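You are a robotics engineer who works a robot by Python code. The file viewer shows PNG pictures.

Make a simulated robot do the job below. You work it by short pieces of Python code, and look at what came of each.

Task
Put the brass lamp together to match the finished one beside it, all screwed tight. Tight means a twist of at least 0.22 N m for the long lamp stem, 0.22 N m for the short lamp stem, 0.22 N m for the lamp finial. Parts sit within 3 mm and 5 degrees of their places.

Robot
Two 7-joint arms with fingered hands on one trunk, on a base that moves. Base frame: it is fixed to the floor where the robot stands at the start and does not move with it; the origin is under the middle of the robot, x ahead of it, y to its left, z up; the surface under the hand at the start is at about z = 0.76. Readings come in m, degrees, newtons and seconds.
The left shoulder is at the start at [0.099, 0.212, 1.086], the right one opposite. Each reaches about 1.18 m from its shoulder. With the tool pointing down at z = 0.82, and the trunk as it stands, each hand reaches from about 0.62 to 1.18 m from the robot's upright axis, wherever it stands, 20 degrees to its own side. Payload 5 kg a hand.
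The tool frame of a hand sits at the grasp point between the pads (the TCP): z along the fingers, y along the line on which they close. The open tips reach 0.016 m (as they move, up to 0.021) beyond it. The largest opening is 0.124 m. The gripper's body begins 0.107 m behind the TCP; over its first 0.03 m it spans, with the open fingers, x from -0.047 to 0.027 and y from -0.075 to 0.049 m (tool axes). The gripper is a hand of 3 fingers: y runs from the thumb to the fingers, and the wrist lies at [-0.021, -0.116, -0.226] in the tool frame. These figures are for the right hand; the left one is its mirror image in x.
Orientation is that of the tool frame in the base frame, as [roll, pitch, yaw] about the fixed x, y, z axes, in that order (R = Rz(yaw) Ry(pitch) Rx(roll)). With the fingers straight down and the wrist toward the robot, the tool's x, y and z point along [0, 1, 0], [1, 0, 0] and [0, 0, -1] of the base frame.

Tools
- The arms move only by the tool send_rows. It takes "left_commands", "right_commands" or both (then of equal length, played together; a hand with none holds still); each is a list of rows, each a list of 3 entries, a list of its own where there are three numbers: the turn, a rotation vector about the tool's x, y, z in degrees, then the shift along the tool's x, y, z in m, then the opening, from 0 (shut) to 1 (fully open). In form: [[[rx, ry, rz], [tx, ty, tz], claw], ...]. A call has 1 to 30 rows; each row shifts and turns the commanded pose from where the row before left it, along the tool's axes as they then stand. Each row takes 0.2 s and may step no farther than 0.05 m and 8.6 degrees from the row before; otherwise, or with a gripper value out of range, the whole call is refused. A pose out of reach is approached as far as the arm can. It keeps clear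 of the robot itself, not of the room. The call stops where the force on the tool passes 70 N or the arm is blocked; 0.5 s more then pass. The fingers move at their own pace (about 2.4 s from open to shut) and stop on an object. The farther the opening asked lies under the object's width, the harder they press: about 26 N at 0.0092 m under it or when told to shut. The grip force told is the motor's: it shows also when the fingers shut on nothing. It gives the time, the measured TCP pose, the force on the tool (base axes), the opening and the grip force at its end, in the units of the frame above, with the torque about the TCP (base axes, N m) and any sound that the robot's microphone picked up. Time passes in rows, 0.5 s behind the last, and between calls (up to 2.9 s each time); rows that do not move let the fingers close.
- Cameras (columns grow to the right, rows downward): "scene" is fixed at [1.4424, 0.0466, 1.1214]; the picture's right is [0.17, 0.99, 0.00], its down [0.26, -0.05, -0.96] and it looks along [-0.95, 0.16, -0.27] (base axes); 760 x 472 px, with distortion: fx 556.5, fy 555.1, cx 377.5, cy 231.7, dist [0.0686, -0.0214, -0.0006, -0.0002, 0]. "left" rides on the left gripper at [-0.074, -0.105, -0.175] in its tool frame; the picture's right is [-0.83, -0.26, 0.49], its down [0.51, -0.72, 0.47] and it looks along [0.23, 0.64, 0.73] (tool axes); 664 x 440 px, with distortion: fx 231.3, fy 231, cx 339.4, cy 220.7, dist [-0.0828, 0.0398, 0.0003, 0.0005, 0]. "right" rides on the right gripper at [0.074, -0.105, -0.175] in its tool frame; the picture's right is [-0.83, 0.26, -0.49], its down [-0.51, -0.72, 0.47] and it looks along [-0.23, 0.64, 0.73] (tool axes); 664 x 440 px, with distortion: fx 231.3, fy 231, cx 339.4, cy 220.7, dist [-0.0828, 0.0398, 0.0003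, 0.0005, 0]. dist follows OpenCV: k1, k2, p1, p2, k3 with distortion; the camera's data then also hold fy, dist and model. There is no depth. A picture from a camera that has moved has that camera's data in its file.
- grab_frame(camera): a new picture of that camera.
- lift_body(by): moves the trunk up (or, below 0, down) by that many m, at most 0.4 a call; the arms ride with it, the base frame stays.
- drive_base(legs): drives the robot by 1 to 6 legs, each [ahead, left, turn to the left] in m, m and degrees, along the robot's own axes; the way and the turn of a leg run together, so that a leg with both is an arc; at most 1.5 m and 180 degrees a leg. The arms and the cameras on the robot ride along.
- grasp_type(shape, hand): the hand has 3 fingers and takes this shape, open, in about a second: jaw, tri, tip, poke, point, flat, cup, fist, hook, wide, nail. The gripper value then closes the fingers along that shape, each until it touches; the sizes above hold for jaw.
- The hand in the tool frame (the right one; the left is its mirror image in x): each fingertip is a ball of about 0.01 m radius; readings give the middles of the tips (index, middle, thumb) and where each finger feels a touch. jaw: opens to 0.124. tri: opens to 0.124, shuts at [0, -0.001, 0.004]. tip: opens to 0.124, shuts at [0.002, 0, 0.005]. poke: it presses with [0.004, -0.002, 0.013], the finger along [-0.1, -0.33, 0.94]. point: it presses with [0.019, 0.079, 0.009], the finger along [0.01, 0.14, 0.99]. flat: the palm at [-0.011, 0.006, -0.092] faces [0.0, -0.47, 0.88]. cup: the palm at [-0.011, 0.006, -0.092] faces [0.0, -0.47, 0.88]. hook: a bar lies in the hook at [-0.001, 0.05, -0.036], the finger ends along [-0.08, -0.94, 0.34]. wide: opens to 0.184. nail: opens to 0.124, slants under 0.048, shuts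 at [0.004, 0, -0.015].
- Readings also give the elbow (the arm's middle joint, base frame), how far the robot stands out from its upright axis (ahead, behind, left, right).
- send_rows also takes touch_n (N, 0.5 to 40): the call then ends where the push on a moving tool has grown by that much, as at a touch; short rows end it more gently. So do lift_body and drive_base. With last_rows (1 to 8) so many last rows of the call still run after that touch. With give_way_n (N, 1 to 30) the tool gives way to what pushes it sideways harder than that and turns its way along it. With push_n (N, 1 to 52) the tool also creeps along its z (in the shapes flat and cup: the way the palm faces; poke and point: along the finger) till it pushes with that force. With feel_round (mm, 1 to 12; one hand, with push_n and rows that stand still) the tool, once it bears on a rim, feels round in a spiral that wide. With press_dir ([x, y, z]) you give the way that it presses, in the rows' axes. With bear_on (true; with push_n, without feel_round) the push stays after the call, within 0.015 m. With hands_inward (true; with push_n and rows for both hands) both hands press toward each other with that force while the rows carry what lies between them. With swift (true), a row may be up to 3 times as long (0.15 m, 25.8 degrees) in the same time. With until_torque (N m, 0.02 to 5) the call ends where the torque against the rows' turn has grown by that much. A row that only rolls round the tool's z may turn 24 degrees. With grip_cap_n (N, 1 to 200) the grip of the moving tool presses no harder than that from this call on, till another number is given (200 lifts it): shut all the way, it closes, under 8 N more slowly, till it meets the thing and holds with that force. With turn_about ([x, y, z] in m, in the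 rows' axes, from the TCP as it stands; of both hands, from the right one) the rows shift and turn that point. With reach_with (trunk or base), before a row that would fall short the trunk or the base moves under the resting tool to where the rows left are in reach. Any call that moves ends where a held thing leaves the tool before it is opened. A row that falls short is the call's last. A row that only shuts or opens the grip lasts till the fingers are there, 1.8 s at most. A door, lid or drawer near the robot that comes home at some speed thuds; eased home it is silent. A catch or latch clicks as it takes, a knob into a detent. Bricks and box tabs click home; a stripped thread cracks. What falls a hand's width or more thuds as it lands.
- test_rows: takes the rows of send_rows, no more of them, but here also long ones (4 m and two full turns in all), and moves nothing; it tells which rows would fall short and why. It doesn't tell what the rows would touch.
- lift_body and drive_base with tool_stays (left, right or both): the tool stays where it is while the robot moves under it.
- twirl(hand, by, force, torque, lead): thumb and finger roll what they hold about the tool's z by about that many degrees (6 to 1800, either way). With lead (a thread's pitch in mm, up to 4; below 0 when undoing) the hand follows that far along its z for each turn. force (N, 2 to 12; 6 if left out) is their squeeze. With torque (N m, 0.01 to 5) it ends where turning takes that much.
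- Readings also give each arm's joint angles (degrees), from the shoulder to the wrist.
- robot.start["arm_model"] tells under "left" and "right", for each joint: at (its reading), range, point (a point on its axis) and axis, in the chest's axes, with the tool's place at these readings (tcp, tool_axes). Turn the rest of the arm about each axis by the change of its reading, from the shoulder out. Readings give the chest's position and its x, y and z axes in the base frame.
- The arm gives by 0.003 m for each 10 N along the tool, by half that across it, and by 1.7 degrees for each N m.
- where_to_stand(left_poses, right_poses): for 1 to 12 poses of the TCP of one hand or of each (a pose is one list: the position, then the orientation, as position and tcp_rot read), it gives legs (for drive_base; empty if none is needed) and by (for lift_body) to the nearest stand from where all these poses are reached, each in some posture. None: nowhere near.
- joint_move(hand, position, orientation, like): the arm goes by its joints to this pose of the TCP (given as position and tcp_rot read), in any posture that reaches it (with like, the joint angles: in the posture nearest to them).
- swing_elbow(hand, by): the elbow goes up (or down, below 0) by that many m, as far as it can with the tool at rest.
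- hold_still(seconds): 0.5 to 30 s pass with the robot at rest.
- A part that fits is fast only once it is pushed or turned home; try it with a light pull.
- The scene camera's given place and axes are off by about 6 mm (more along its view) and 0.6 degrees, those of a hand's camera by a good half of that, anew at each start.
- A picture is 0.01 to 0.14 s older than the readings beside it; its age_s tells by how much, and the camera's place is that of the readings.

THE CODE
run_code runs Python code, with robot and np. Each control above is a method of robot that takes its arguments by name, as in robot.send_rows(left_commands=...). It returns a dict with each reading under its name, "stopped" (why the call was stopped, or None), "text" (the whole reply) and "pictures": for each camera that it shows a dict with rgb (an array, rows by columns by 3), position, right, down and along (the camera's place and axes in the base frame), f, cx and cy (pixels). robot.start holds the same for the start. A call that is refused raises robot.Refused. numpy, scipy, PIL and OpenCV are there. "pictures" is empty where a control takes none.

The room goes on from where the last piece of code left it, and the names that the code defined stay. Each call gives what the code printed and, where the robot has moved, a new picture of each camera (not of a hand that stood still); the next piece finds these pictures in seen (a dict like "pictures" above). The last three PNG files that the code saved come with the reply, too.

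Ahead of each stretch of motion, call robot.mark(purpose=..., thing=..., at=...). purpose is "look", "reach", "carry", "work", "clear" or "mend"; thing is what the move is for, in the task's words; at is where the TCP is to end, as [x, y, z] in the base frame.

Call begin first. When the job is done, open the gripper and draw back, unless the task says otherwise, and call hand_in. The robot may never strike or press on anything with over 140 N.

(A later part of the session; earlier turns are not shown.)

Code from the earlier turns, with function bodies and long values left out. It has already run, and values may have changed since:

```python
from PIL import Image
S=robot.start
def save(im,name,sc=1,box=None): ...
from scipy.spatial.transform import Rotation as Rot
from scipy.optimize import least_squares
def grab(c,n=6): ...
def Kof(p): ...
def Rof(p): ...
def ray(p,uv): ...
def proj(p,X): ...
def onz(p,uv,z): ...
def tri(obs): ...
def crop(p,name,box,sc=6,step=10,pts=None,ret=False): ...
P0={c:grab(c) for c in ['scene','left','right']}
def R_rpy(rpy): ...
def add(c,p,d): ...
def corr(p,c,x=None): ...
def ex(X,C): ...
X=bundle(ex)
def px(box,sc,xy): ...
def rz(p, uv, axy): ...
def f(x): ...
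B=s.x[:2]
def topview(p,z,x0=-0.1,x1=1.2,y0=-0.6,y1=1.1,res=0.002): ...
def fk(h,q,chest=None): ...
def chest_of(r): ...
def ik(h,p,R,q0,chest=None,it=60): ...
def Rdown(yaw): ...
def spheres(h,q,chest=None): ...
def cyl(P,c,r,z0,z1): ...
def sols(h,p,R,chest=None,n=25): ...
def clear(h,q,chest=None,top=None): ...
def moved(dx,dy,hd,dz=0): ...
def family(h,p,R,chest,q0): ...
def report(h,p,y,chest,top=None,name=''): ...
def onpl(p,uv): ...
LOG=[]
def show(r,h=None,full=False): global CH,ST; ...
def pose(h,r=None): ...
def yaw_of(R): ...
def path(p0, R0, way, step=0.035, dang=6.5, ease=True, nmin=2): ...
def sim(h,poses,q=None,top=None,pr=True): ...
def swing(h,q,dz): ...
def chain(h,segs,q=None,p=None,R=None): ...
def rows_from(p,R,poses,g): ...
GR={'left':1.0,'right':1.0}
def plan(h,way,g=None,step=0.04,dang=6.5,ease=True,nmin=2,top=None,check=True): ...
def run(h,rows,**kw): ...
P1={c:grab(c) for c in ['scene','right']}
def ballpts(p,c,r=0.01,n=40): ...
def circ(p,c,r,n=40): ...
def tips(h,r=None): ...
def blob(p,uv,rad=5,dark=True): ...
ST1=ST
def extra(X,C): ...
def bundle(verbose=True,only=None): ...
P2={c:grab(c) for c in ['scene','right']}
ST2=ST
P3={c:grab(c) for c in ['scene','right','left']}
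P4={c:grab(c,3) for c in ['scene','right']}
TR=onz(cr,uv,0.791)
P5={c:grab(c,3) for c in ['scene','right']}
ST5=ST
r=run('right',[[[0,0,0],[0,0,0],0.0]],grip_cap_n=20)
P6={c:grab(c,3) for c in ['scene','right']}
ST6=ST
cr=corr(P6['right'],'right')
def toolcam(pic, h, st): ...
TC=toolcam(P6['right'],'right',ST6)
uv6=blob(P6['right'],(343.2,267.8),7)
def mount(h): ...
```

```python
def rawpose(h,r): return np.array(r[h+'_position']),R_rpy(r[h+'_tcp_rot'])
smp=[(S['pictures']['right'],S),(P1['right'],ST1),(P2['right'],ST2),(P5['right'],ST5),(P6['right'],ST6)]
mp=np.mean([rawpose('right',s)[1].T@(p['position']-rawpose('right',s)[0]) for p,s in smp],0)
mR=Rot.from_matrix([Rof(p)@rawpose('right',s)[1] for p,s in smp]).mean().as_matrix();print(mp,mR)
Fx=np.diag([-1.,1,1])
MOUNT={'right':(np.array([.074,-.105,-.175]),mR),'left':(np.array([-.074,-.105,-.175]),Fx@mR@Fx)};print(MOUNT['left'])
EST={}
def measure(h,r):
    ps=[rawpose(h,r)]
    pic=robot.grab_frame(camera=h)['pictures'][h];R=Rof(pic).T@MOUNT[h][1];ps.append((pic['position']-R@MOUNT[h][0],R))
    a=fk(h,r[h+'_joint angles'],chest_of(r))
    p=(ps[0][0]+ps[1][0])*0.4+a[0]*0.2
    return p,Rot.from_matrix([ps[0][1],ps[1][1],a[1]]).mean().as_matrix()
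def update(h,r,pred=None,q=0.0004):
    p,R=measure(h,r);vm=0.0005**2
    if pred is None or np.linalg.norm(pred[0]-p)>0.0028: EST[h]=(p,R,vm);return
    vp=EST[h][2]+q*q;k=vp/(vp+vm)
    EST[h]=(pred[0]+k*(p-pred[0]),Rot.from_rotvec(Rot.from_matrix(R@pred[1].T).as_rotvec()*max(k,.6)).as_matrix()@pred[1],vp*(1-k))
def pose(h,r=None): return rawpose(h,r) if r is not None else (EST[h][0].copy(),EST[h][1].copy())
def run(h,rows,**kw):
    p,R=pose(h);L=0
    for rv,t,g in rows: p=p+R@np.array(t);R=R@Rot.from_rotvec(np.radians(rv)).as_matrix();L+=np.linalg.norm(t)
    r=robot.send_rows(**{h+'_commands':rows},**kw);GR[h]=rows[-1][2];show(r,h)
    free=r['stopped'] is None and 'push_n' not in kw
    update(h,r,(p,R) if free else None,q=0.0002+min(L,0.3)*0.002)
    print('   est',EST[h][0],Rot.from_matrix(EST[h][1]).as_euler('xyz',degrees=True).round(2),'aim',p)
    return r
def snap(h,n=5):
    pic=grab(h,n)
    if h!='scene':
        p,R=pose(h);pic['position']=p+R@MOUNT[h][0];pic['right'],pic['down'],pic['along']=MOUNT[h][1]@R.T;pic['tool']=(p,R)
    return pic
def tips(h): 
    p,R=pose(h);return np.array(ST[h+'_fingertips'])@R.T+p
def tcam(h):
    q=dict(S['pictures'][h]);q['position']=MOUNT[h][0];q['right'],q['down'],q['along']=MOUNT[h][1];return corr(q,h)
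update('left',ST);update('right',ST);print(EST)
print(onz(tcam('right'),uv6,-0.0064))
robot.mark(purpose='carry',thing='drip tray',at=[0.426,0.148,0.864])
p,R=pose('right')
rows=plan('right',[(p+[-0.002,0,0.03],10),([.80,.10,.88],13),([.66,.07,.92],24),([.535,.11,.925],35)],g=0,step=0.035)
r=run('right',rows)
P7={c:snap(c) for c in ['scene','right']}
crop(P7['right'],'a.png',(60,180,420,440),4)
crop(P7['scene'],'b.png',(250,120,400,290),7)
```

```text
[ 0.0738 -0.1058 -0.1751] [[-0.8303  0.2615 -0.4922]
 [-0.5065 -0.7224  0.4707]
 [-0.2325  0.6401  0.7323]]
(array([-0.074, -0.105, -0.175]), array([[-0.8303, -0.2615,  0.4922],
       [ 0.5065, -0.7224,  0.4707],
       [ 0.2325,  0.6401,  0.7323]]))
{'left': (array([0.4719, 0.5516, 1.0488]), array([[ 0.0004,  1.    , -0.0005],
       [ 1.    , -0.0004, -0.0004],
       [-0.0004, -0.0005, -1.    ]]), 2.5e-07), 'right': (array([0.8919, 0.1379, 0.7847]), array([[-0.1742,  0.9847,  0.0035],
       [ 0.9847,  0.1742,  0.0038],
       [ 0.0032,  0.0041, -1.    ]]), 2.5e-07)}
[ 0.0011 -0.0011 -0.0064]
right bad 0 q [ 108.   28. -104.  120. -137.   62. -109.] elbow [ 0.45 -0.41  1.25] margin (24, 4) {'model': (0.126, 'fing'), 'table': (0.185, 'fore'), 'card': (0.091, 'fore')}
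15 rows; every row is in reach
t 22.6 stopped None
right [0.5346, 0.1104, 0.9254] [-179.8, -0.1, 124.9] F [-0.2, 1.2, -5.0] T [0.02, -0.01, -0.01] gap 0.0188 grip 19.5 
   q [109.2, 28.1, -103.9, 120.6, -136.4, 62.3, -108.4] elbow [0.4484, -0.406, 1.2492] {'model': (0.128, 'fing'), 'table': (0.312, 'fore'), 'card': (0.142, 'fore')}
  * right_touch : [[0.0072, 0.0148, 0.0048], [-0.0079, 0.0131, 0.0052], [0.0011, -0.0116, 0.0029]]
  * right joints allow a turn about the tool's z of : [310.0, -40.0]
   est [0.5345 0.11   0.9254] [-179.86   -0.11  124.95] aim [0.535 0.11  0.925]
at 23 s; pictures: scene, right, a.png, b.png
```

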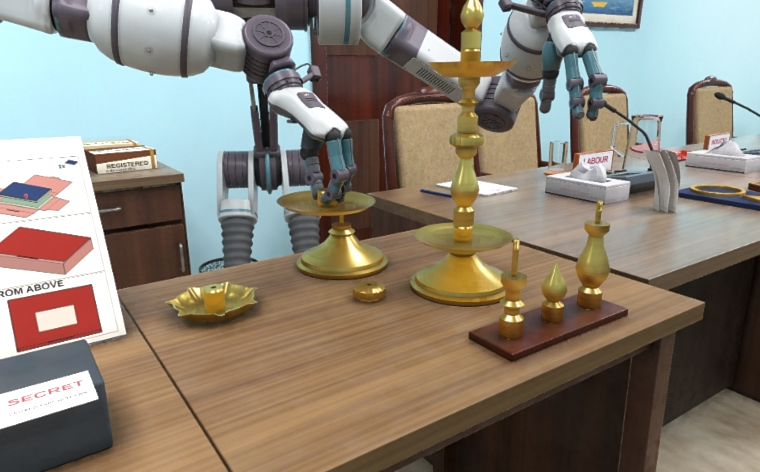

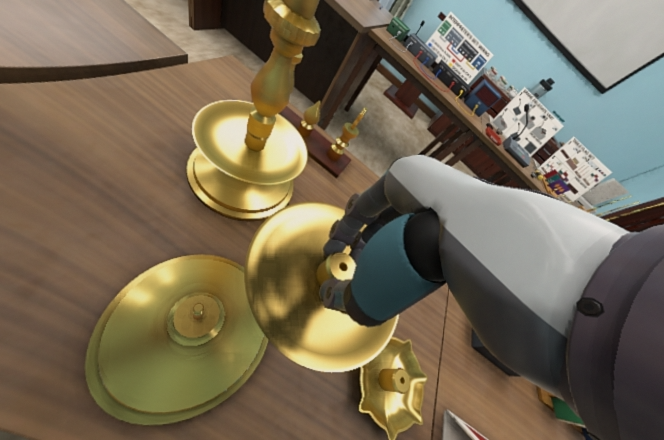

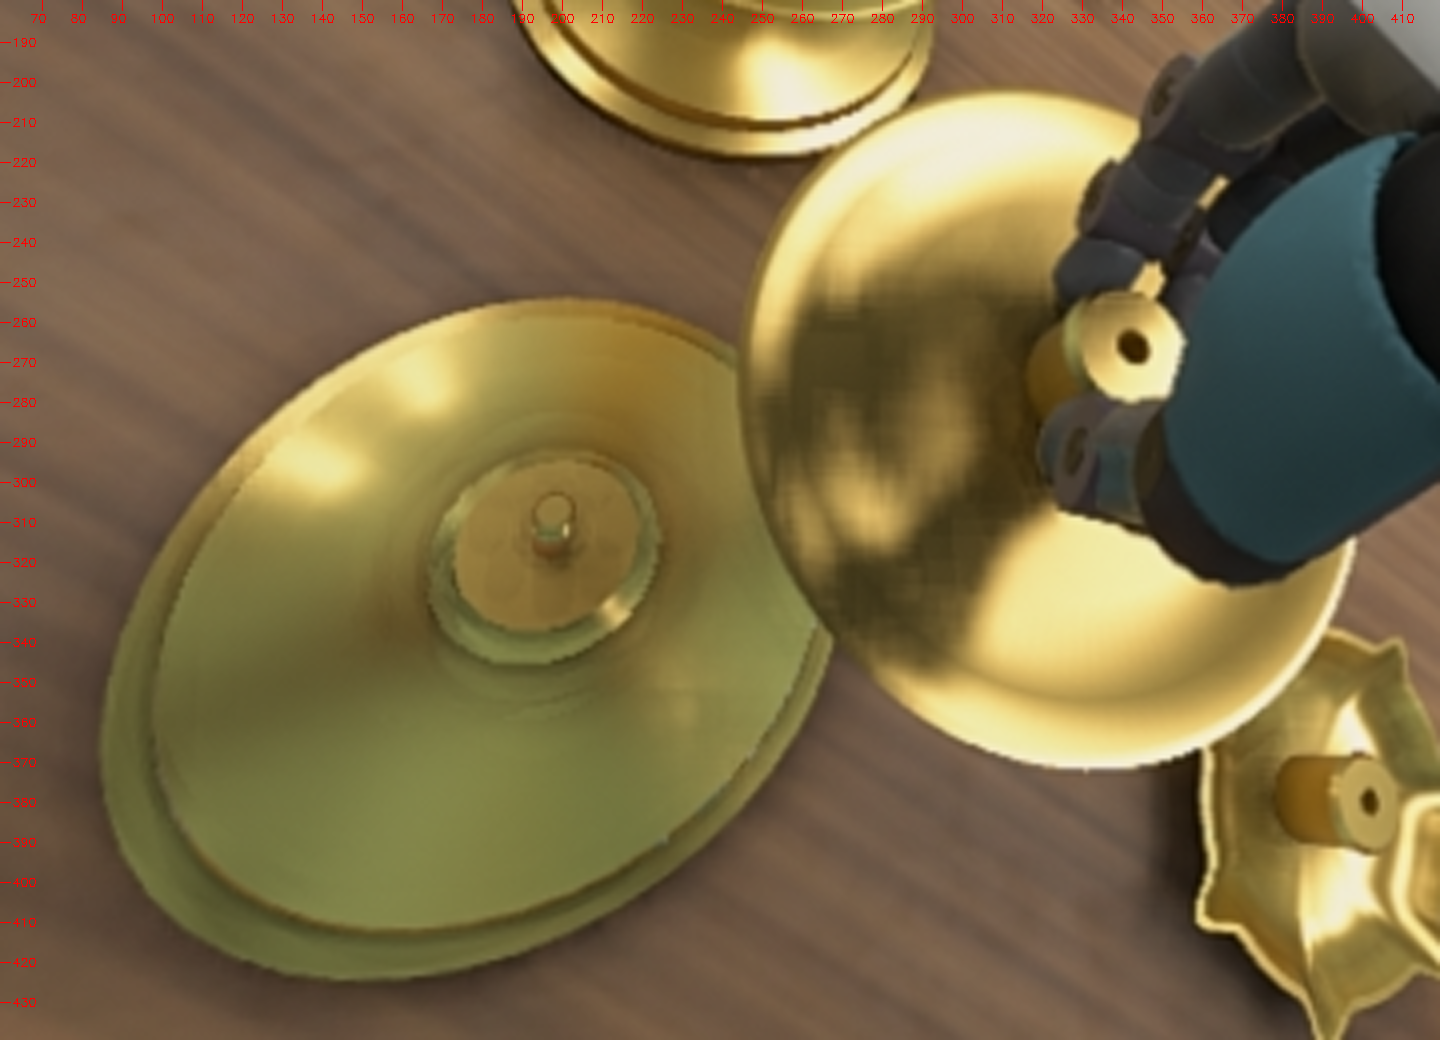

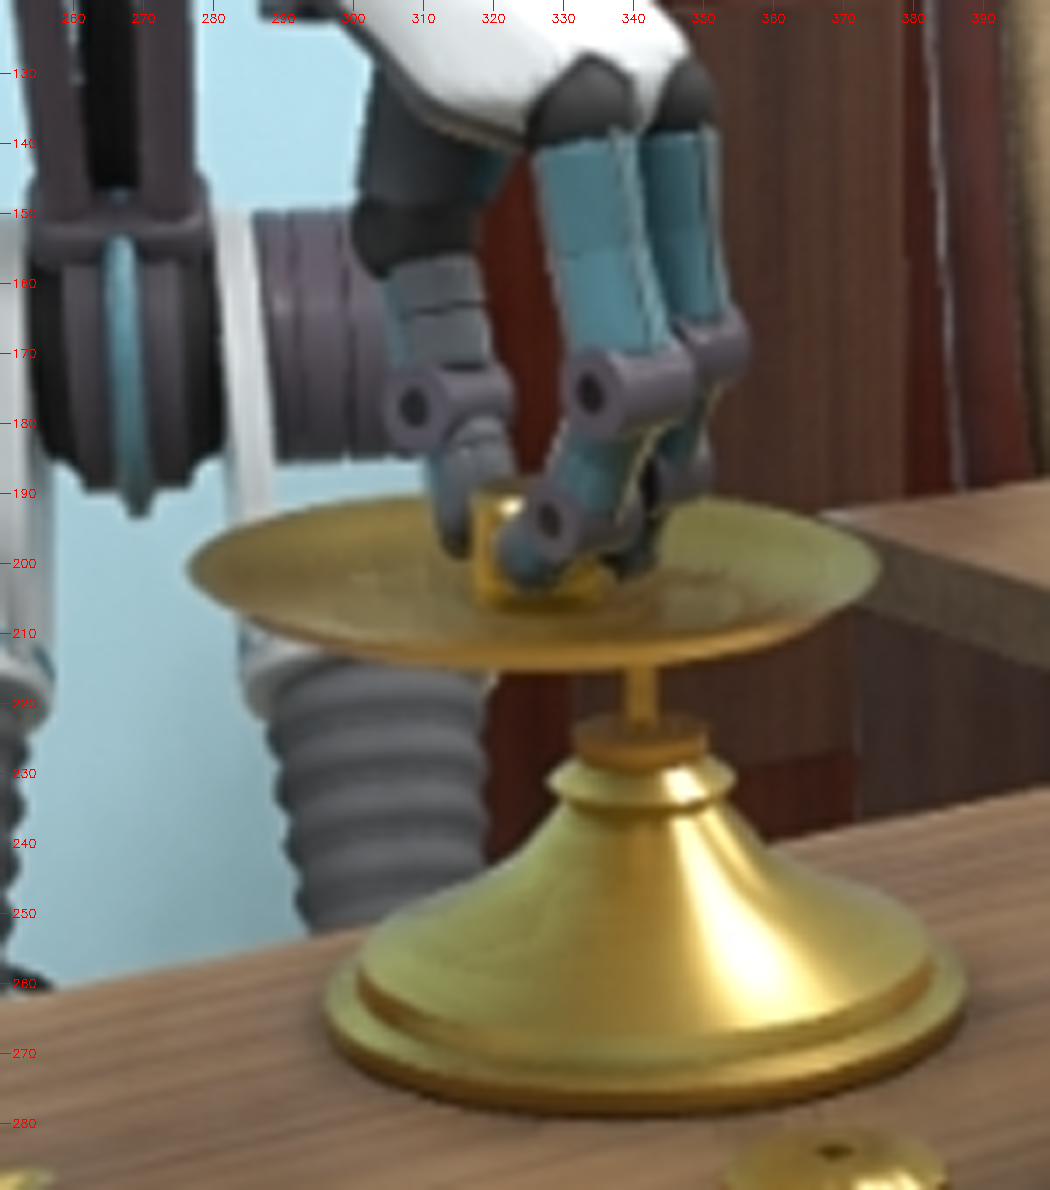

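```python
from scipy.ndimage import map_coordinates,gaussian_filter
def edges(pic,uv,nrm,rng_=2.5,minc=12):
    im=gaussian_filter(pic['rgb'].astype(float),(0.5,0.5,0));t=np.arange(-rng_,rng_+.01,.1);out=[];ok=[]
    for q,n in zip(uv,nrm):
        pts=q+np.outer(t,n)
        if pts[:,0].min()<1 or pts[:,1].min()<1 or pts[:,0].max()>im.shape[1]-2 or pts[:,1].max()>im.shape[0]-2: out.append(q);ok.append(False);continue
        g=np.zeros(len(t))
        for ch in range(3):
            f=lambda P:map_coordinates(im[...,ch],[P[:,1],P[:,0]],order=1)
            g+=(f(pts+.5*n)-f(pts-.5*n))**2
        g=np.sqrt(g);i=g.argmax();w=np.clip(g-0.6*g[i],0,None)*(np.abs(t-t[i])<1.3)
        out.append(q+n*(w@t)/max(w.sum(),1e-9));ok.append(g[i]>minc and 0<i<len(t)-1)
    return np.array(out),np.array(ok)
def c3(c,r,tilt=(0,0),t=None):
    t=np.linspace(0,2*np.pi,72,endpoint=False) if t is None else t
    Rt=Rot.from_rotvec([tilt[0],tilt[1],0]).as_matrix()
    return np.array(c)+r*np.c_[np.cos(t),np.sin(t),0*t]@Rt.T
def normals(uv):
    d=np.roll(uv,-1,0)-np.roll(uv,1,0);n=np.c_[d[:,1],-d[:,0]];return n/np.linalg.norm(n,axis=1)[:,None]
def fitcurves(items,x0,prior=None,its=(4,2.5,1.5),minc=12):
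    # items: (camera, curve function x->3D closed curve, mask function uv->bool or None)
    x=np.array(x0,float)
    for rg in its:
        E=[]
        for cam,fn,mask in items:
            uv=proj(cam,fn(x));n=normals(uv);e,ok=edges(cam,uv,n,rg,minc)
            if mask:ok&=mask(uv)
            E.append((e,n,ok))
        def f(x):
            r=[(((proj(cam,fn(x))-e)*n).sum(1))[ok]/0.3 for (cam,fn,_),(e,n,ok) in zip(items,E)]
            if prior:r.append(np.array(prior(x)))
            return np.concatenate(r)
        s=least_squares(f,x,loss='soft_l1',x_scale=0.001);x=s.x
    sd=np.sqrt(np.diag(np.linalg.pinv(s.jac.T@s.jac)))
    return x,sd,np.median(np.abs(s.fun))*.3,[e[ok] for e,n,ok in E]
cr=corr(P7['right'],'right');cs=corr(P7['scene'],'scene')
crop(P7['right'],'a.png',(160,280,235,355),14)
crop(P7['right'],'b.png',(290,90,380,180),10)
p,R=pose('right')
hole=blob(P7['right'],(342.9,266.2),7);print('hole',hole,onz(tcam('right'),hole,-0.0064))
mr=lambda uv:((uv[:,0]<340)|(uv[:,1]>332))
ms=lambda uv:((uv[:,1]>197)&((uv[:,0]<288)|(uv[:,0]>363)))|((uv[:,1]<=197)&((uv[:,0]<305)|(uv[:,0]>353)))
x,sd,res,E=fitcurves([(cr,lambda x:c3(x[:3],x[5],x[3:5]),mr),(cs,lambda x:c3(x[:3],x[5],x[3:5]),ms)],list(p+[0,0,-0.008])+[0,0,0.0815])
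print(x,sd,res,R.T@(x[:3]-p))
im=np.vstack([crop(cr,'',(235,190,410,385),4,pts=E[0],ret=True),crop(cs,'',(270,180,370,225),7,pts=E[1],ret=True)]);Image.fromarray(im).save('c.png')
```

```text
hole (np.float64(342.76273267040756), np.float64(266.2149395889674)) [ 0.0012 -0.0002 -0.0064]
[ 0.5334  0.11    0.9132 -0.0267  0.0217  0.0819] [0.0001 0.0001 0.0002 0.0031 0.0039 0.0001] 0.3548758461944813 [ 0.0005 -0.0009  0.0121]
at 23 s; pictures: a.png, b.png, c.png
```

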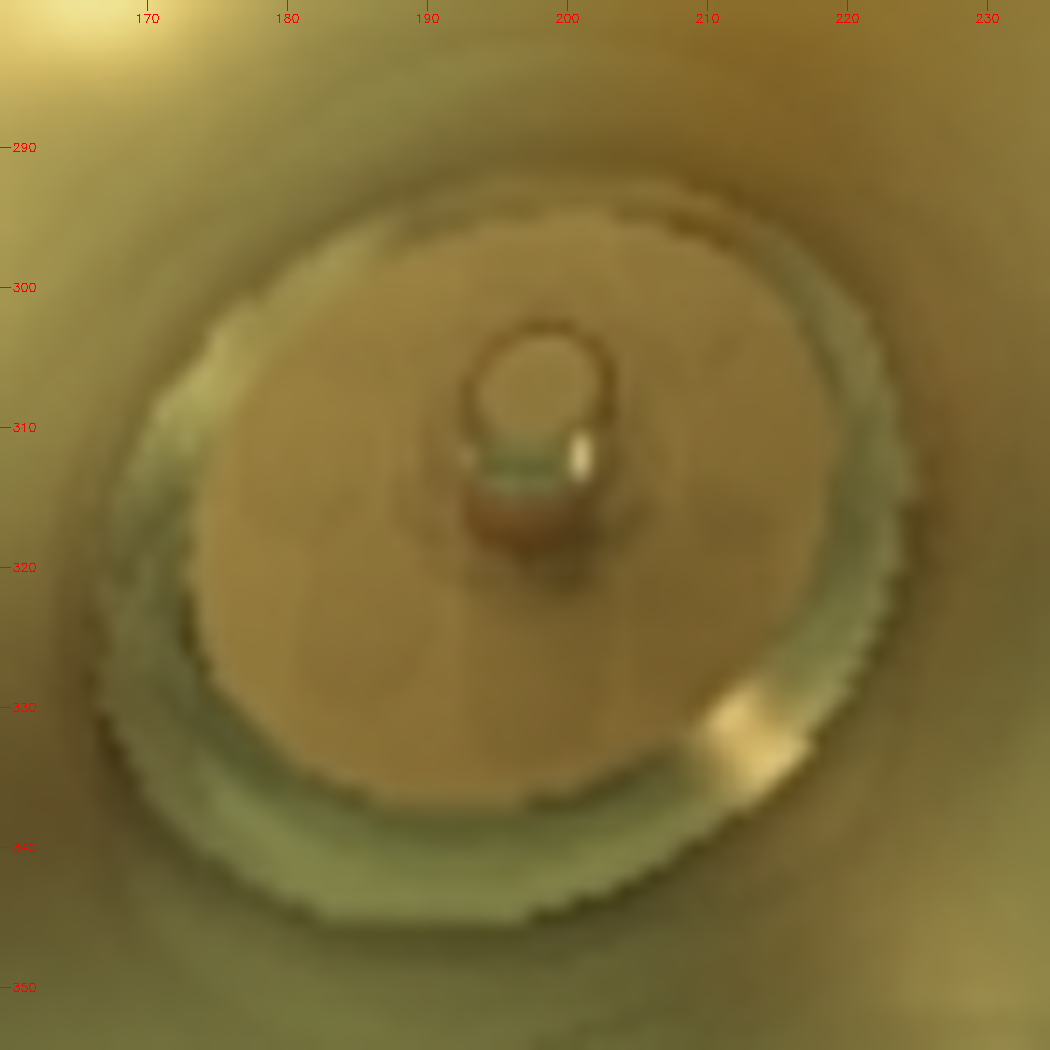

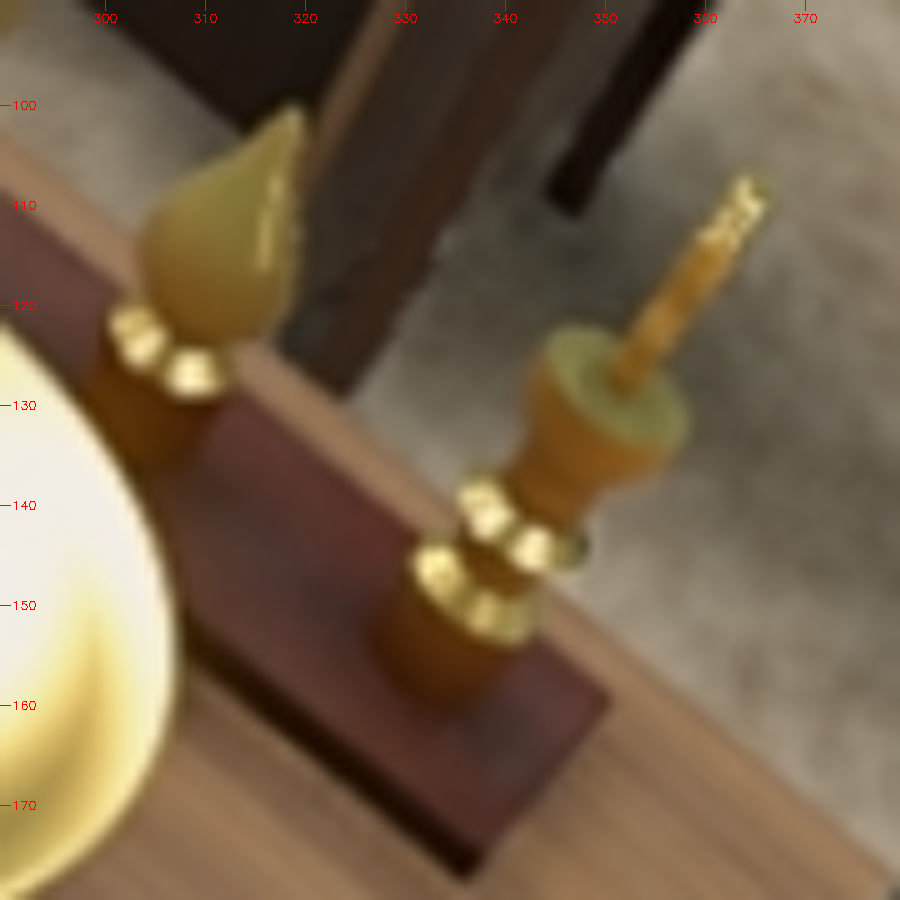

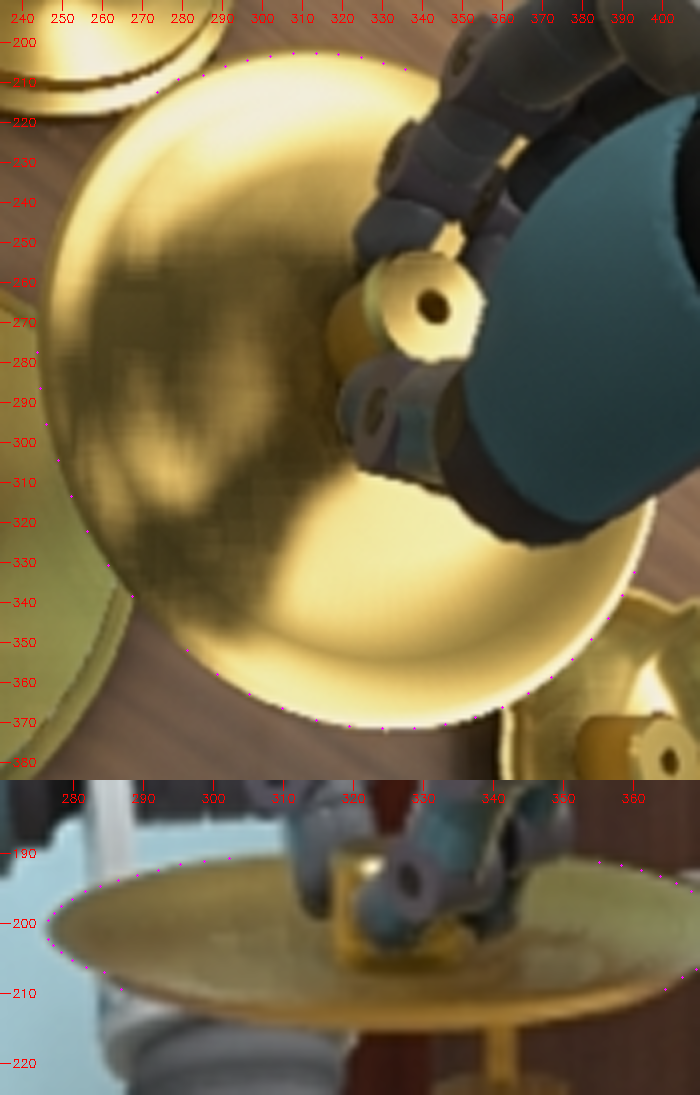

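```python
x,sd,res,E=fitcurves([(cr,lambda x:c3([x[0],x[1],0.8415],x[2]),None)],[B[0],B[1]-0.001,0.019],minc=6);print('shoulder',x,res,len(E[0]))
bsuv=proj(cr,[x[0],x[1],0.8415])[0];print(bsuv)
bb=(290,90)
add('right',P7['right'],dict(bt=(197.9,306.9),bs=tuple(bsuv),bowl=blob(P7['right'],(401.8,379.7),5),ft=px(bb,10,(296,106)),st=px(bb,10,(752,186)),ss=px(bb,10,(622,386)),c2=px(bb,10,(612,698)),c1=px(bb,10,(470,858))))
add('scene',P0['scene'],dict(bt=(340.75,202.25),bs=(341.05,223.75)))
def extra(X,C):
    r=ex(X,C)+[(X['c1'][2]-0.010-0.76)/0.004]+list((X['bt']-X['bs'])[:2]/0.0002)+[(X['tray'][2]-X['tray2'][2])/0.0002]
    return r
import inspect
_=bundle()
cr=corr(P7['right'],'right');cs=corr(P7['scene'],'scene')
for nm,pic in(('table',P6['right']),('air',P7['right'])):
    tc=tcam('right');tc['rgb']=pic['rgb']
    x,sd,res,E=fitcurves([(tc,lambda x:c3(x[:3],0.0815,x[3:5]),mr)],[0,0,0.009,0,0]);print(nm,x,sd,res,len(E[0]))
x,sd,res,E=fitcurves([(cr,lambda x:c3(x[:3],x[5],x[3:5]),mr),(cs,lambda x:c3(x[:3],x[5],x[3:5]),ms)],list(p+[0,0,-0.010])+[0,0,0.0815])
print(x,sd,res,R.T@(x[:3]-p))
x,sd,res,E=fitcurves([(corr(P0['scene'],'scene'),lambda x:c3([X['tray'][0]+x[0],X['tray'][1]+x[1],x[2]],x[3]),None),(corr(P1['right'],'right'),lambda x:c3([X['tray'][0]+x[0],X['tray'][1]+x[1],x[2]],x[3]),lambda uv:(uv[:,0]<325)|(uv[:,1]>342))],[0,0,0.776,0.0815]);print('on table',x,res)
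```

```text
shoulder [0.4255 0.1447 0.0188] 0.15577234614109478 68
[197.1979 315.0939]
{'scene': array([ 0.0024,  0.0038,  0.0009,  0.0091,  0.0096, -0.0031]), 'left': array([ 0.0014, -0.0001,  0.0011,  0.0002, -0.0012, -0.0005]), 'right': array([ 0.002 , -0.0018,  0.0006,  0.0044,  0.0004, -0.0016])} chi2 38.131499035344646 58
bowl [ 0.6106 -0.0712  0.8011] [1.2 0.9 1.8] [('s', [-0.0, -0.1]), ('r', [0.3, -0.1]), ('r', [-0.3, -0.1])]
bs [0.4261 0.1451 0.8412] [1.3 0.9 2. ] [('r', [-0.1, -0.1]), ('s', [0.1, 0.0])]
bt [0.4261 0.1452 0.8831] [1.3 0.9 2. ] [('r', [0.0, 0.0]), ('s', [-0.2, 0.0])]
c1 [0.7705 0.285  0.7711] [1.4 1.  1.6] [('s', [0.0, 0.0]), ('r', [-0.3, 0.4]), ('l', [0.3, 0.1]), ('r', [-0.1, -0.2]), ('r', [1.1, -0.0])]
c2 [0.8412 0.3184 0.7713] [1.5 1.1 1.6] [('s', [-0.0, 0.1]), ('r', [-0.1, -0.3]), ('r', [-0.0, 0.1]), ('r', [-0.2, 0.0])]
c3 [0.7351 0.5428 0.7712] [1.9 1.5 1.7] [('s', [-0.1, 0.1]), ('l', [-0.2, 0.1])]
ft [0.753  0.4137 0.8586] [1.6 1.1 1.6] [('s', [-0.1, -0.0]), ('r', [0.0, -0.4]), ('l', [-0.1, -0.1]), ('r', [-0.4, 0.3])]
ls [0.7169 0.4908 0.9028] [1.8 1.2 1.6] [('s', [0.1, 0.0]), ('l', [0.1, -0.2])]
lt [0.7169 0.4908 0.9365] [1.8 1.2 1.5] [('s', [-0.0, -0.1]), ('l', [0.1, 0.2])]
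ring [0.5977 0.1721 0.7833] [1.3 0.9 1.8] [('s', [0.0, 0.0]), ('r', [0.0, 0.1]), ('l', [-0.1, -0.1])]
ss [0.7891 0.3371 0.8578] [1.5 1.  1.5] [('s', [0.1, 0.0]), ('r', [0.4, -0.2]), ('l', [-0.0, -0.3]), ('r', [-0.8, -0.1])]
st [0.7892 0.3372 0.9084] [1.5 1.  1.5] [('s', [-0.1, -0.1]), ('r', [0.1, 0.0]), ('l', [0.2, 0.4]), ('r', [0.2, -0.0])]
tray [0.8719 0.0669 0.7904] [1.3 0.9 1.6] [('s', [0.1, 0.0]), ('r', [-0.0, 0.4]), ('l', [-0.1, -0.0]), ('r', [0.2, 0.0])]
tray2 [0.8918 0.139  0.7904] [1.4 0.9 1.6] [('r', [0.1, -0.2]), ('r', [-0.1, 0.1])]
table [ 0.0004 -0.0018  0.0105  0.0007  0.0074] [0.0001 0.0001 0.0002 0.0034 0.0038] 0.08117039394210847 48
air [-0.001  -0.      0.0138 -0.0028 -0.0288] [0.0001 0.0001 0.0002 0.0045 0.0052] 0.1732363712480904 44
[ 0.5339  0.1102  0.9128 -0.0253  0.0226  0.0816] [0.0001 0.0001 0.0001 0.0022 0.0032 0.0001] 0.253155599649428 [ 0.0004 -0.0003  0.0125]
on table [-0.0002 -0.0003  0.7721  0.082 ] 0.19684660240304305
at 23 s; pictures: none, as the robot has not moved
```

```python
B=X['bt'][:2].copy()
p,R=pose('right');print('hole top',onz(tcam('right'),hole,-0.0060))
tilt=Rot.from_rotvec([-0.025,0.016,0]).as_matrix()
# object frame (upright axes when level) held in the tool frame
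Ro=R.T@tilt; co=R.T@(np.array([0.5339,0.1102,0.9128])-tilt@[0,0,0.011]-p); print('bottom in tool',co,'top',co+Ro@[0,0,0.029])
def holdpose(Ro,co,target,yaw=None,Rnow=None):
    Rt=Ro.T.copy()   # makes the object upright
    if yaw is not None: Rt=Rot.from_euler('z',yaw-yaw_of(Rt),degrees=True).as_matrix()@Rt
    return np.array(target)-Rt@co,Rt
pt,Rt=holdpose(Ro,co,[B[0],B[1],0.890],35)
rows=plan('right',[(pt+[0.02,-0.006,0.010],Rt),(pt,Rt)],g=0,step=0.03)
r=run('right',rows)
P8={c:snap(c) for c in ['scene','right']}
cs=corr(P8['scene'],'scene');cr=corr(P8['right'],'right');p,R=pose('right')
ms=lambda uv:((uv[:,1]>197)&((uv[:,0]<305)|(uv[:,0]>376)))|((uv[:,1]<=197)&((uv[:,0]<320)|(uv[:,0]>368)))
x,sd,res,E=fitcurves([(cr,lambda x:c3(x[:3],x[5],x[3:5]),mr),(cs,lambda x:c3(x[:3],x[5],x[3:5]),ms)],list(p+[0,0,-0.012])+[0,0,0.0815])
print(x,sd,res,R.T@(x[:3]-p),'hole',blob(P8['right'],(342.9,266.2),7))
crop(cs,'a.png',(285,165,400,240),10,pts=np.vstack([E[1],proj(cs,[X['bt']])]));crop(cr,'b.png',(235,190,410,385),5,pts=E[0])
```

```text
hole top [ 0.0012  0.0005 -0.006 ]
bottom in tool [ 0.0003 -0.0006  0.0236] top [ 0.0007  0.0001 -0.0054]
right bad 0 q [ 105.   23. -105.  131. -146.   74.  -96.] elbow [ 0.46 -0.36  1.21] margin (13, 4) {'model': (0.12, 'fing'), 'table': (0.296, 'fore'), 'card': (0.141, 'fore')}
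6 rows; every row is in reach
t 24.1 stopped None
right [0.4271, 0.1441, 0.9134] [178.7, -0.8, 124.7] F [0.2, -0.2, -5.2] T [-0.01, -0.02, 0.01] gap 0.0195 grip 19.7 
   q [104.8, 22.8, -104.8, 130.8, -146.2, 73.9, -95.8] elbow [0.4582, -0.3653, 1.209] {'model': (0.121, 'fing'), 'table': (0.296, 'fore'), 'card': (0.141, 'fore')}
  * right_touch : [[0.0076, 0.0143, 0.0051], [-0.0083, 0.0132, 0.0052], [0.0012, -0.0126, 0.0035]]
  * right joints allow a turn about the tool's z of : [300.0, -60.0]
   est [0.4271 0.1443 0.9136] [178.58  -0.72 124.88] aim [0.4264 0.1447 0.9136]
[ 0.4262  0.1434  0.9021  0.0127 -0.0042  0.0805] [0.0001 0.0001 0.0001 0.0019 0.0033 0.0001] 0.18720415324526407 [-0.0004 -0.0015  0.0115] hole (np.float64(342.828915148592), np.float64(266.4026036062776))
at 24 s; pictures: scene, right, a.png, b.png
```

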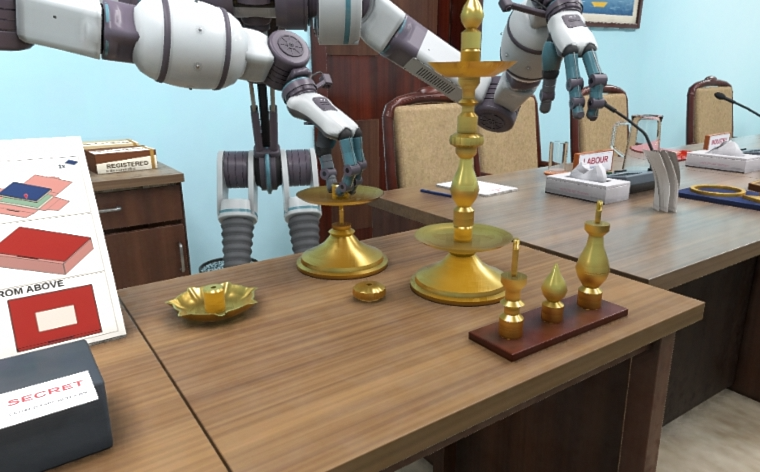

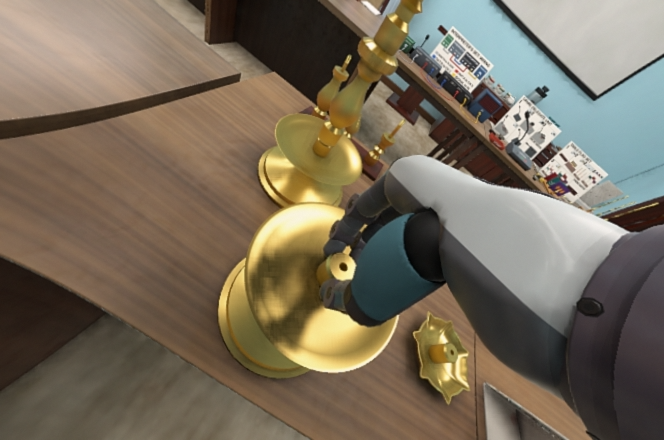

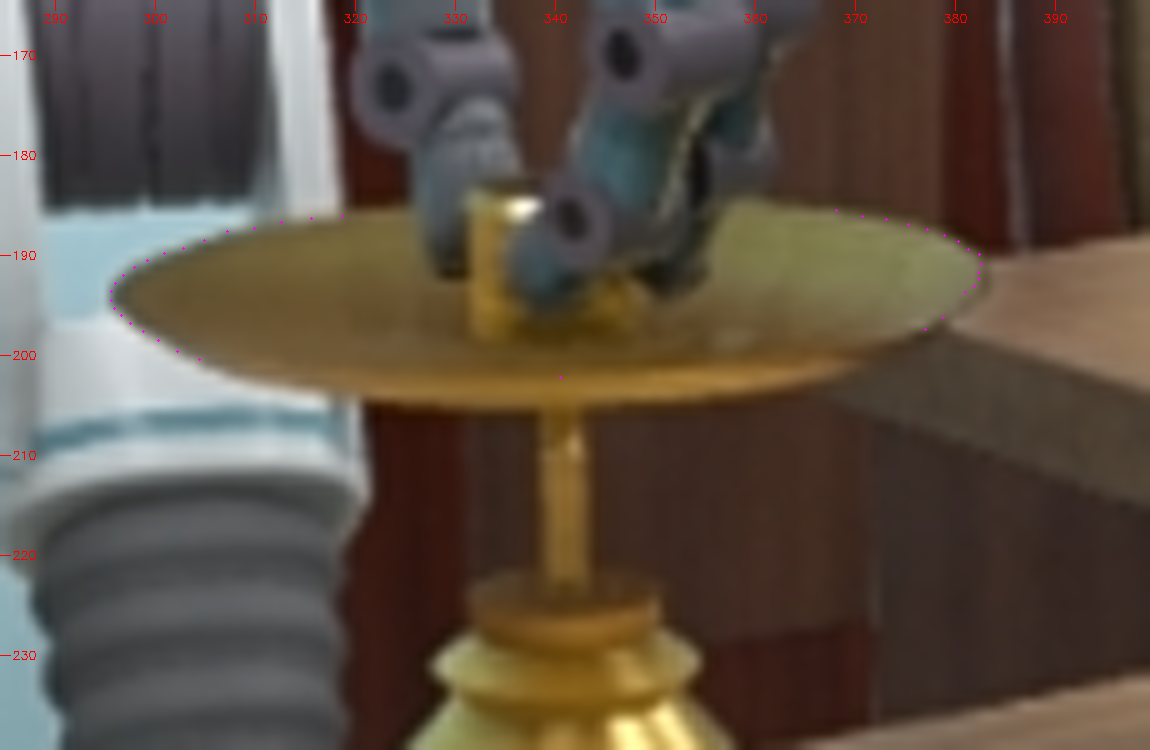

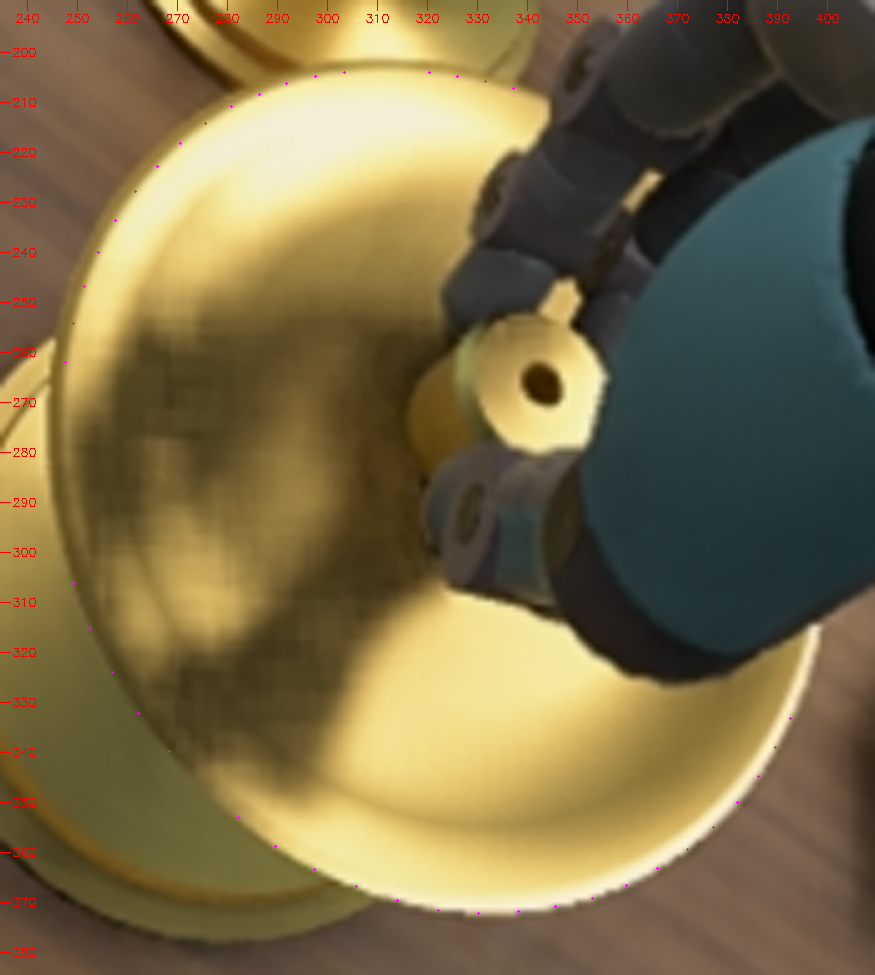

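```python
p,R=pose('right')
R2=Rot.from_rotvec([-0.008,0.002,0]).as_matrix()@R
p2=p+R@co+[-0.0003,0.0014,0]-R2@co
ps=[(p2+[0,0,-dz],R2) for dz in (0.002,0.005,0.008,0.011,0.015,0.02,0.028,0.036,0.044,0.048,0.051,0.053)]
r=run('right',rows_from(p,R,ps,0),touch_n=5)
p,R=pose('right');print('bottom',p+R@co)
P9={c:snap(c,3) for c in ['scene','right']}
crop(P9['scene'],'a.png',(285,165,400,285),9);crop(P9['right'],'b.png',(235,190,410,385),5)
```

```text
t 25.6 stopped stopped in row 5 (right hand): the force on the tool changed by as much as was asked; the commanded pose now lies on the row's line, as far along as the tool got
right [0.4279, 0.1463, 0.9063] [179.1, -0.3, 124.7] F [0.9, 0.7, -2.6] T [-0.03, -0.02, -0.03] gap 0.0196 grip 19.7 
   q [104.3, 22.1, -105.1, 130.0, -146.3, 74.1, -95.9] elbow [0.461, -0.3582, 1.2063] {'model': (0.114, 'fing'), 'table': (0.29, 'fore'), 'card': (0.135, 'fore')}
  * right_touch : [[0.0071, 0.0144, 0.0045], [-0.008, 0.0132, 0.0053], [0.0, -0.012, 0.0025]]
  * right joints allow a turn about the tool's z of : [300.0, -60.0]
  * stopped in row 5 (right hand) : the force on the tool changed by as much as was asked; the commanded pose now lies on the row's line, as far along as the tool got
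   est [0.4274 0.1466 0.9068] [179.03  -0.32 124.75] aim [0.4268 0.1459 0.8606]
bottom [0.427  0.1468 0.8832]
at 26 s; pictures: scene, right, a.png, b.png
```

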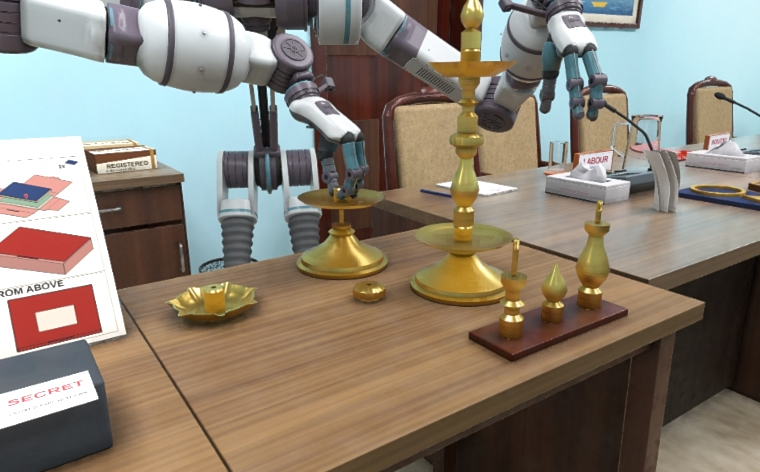

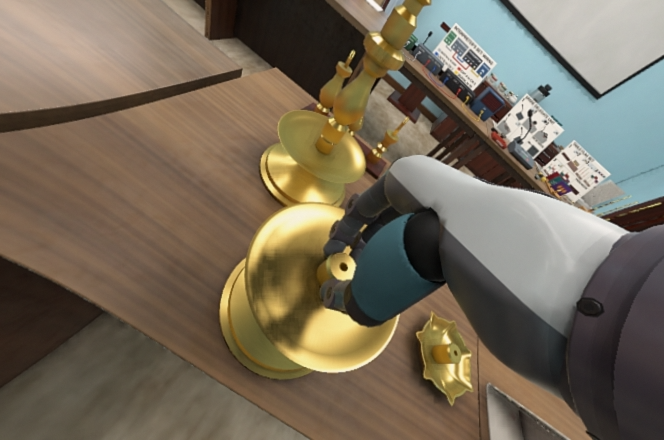

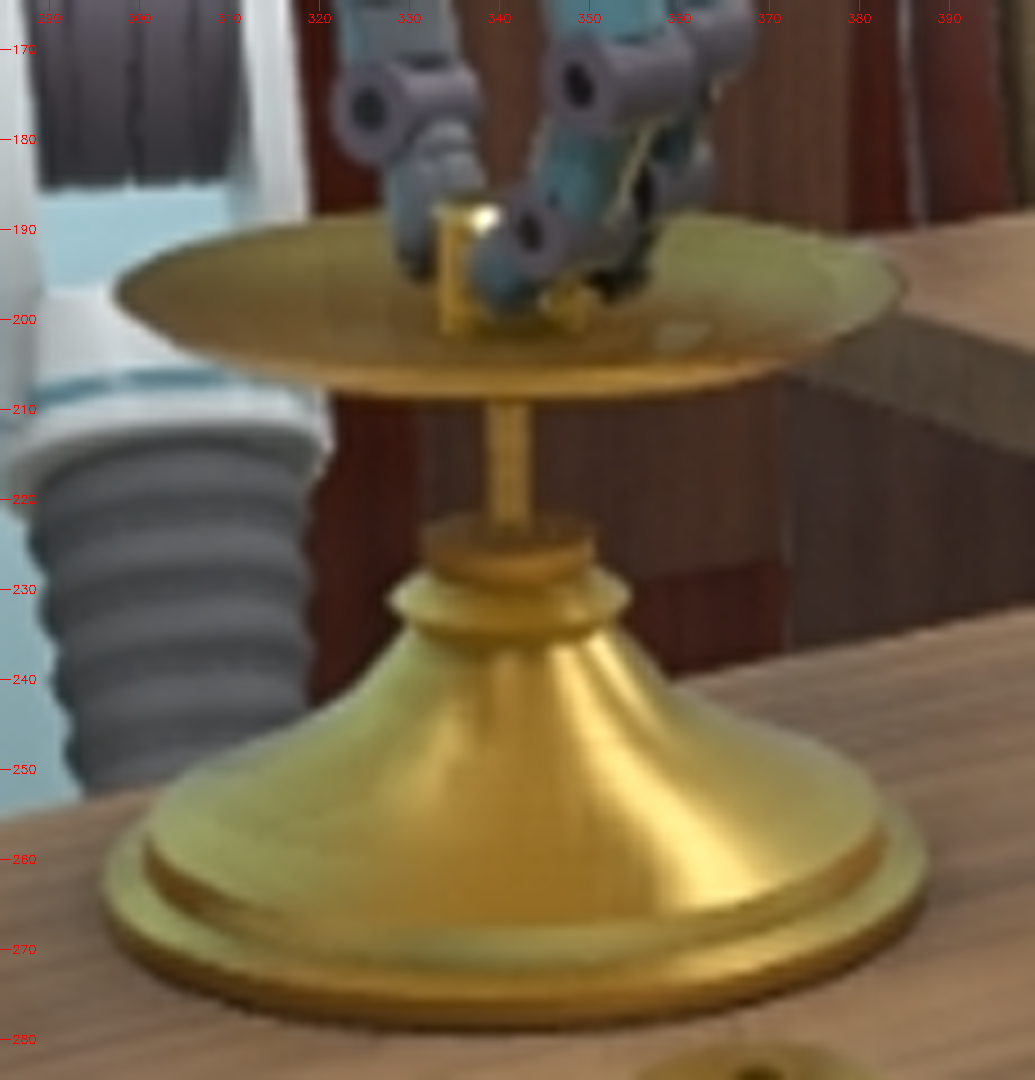

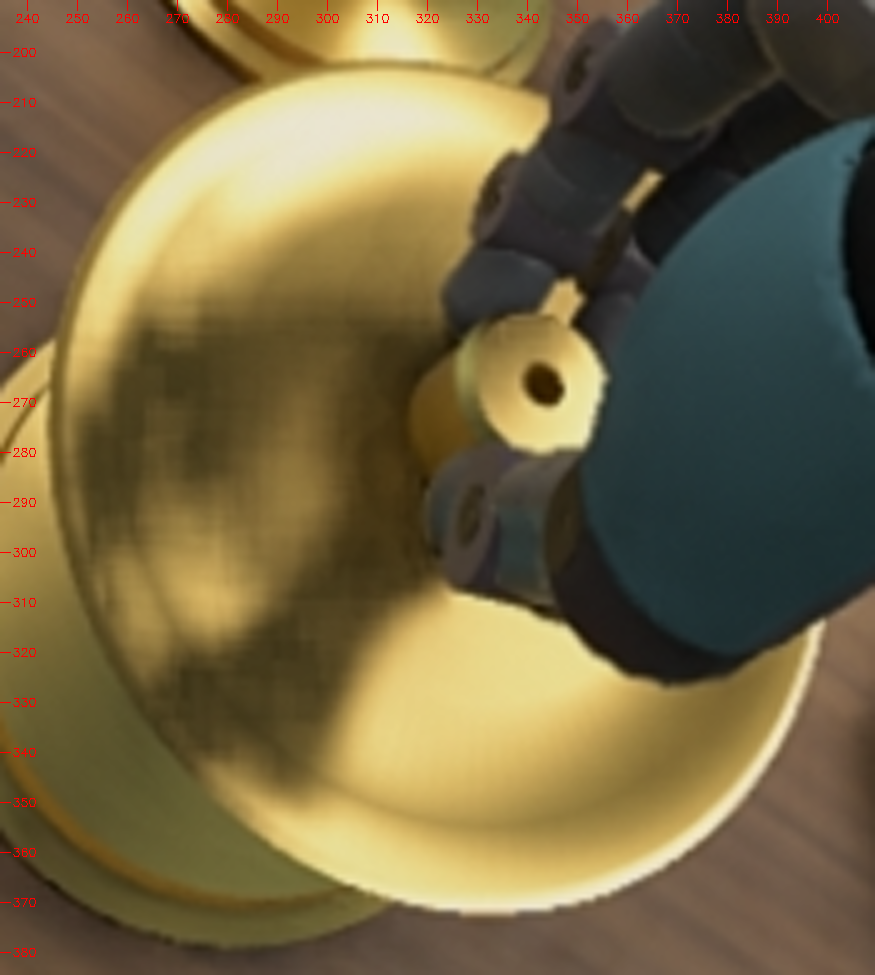

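```python
p,R=pose('right')
p2=p+[-0.0009,-0.0013,0]
ps=[(p2+[0,0,-dz],R) for dz in (-0.0003,0,0.002,0.004,0.008,0.014,0.022,0.030,0.037,0.041,0.044,0.046)]
r=run('right',rows_from(p,R,ps,0),touch_n=6)
p,R=pose('right');print('bottom',p+R@co)
P9={c:snap(c,3) for c in ['scene','right']}
crop(P9['scene'],'a.png',(285,165,400,285),9);crop(P9['right'],'b.png',(235,190,410,385),5)
```

```text
t 28.9 stopped stopped in row 12 (right hand): the force on the tool changed by as much as was asked; the commanded pose now lies on the row's line, as far along as the tool got
right [0.4246, 0.1446, 0.8643] [179.1, -0.3, 124.7] F [0.0, 0.5, -4.4] T [0.01, 0.02, -0.02] gap 0.0191 grip 20.4 
   q [100.9, 22.1, -107.7, 128.1, -151.2, 72.7, -95.4] elbow [0.452, -0.3606, 1.1795] {'model': (0.097, 'fing'), 'table': (0.248, 'fore'), 'card': (0.114, 'fore')}
  * right_touch : [[0.0073, 0.0151, 0.0052], [-0.0086, 0.0127, 0.0051], [0.0002, -0.0115, 0.0035]]
  * right joints allow a turn about the tool's z of : [300.0, -70.0]
  * stopped in row 12 (right hand) : the force on the tool changed by as much as was asked; the commanded pose now lies on the row's line, as far along as the tool got
   est [0.4245 0.1443 0.8648] [179.05  -0.32 124.76] aim [0.4265 0.1453 0.8608]
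bottom [0.4241 0.1445 0.8412]
at 29 s; pictures: scene, right, a.png, b.png
```

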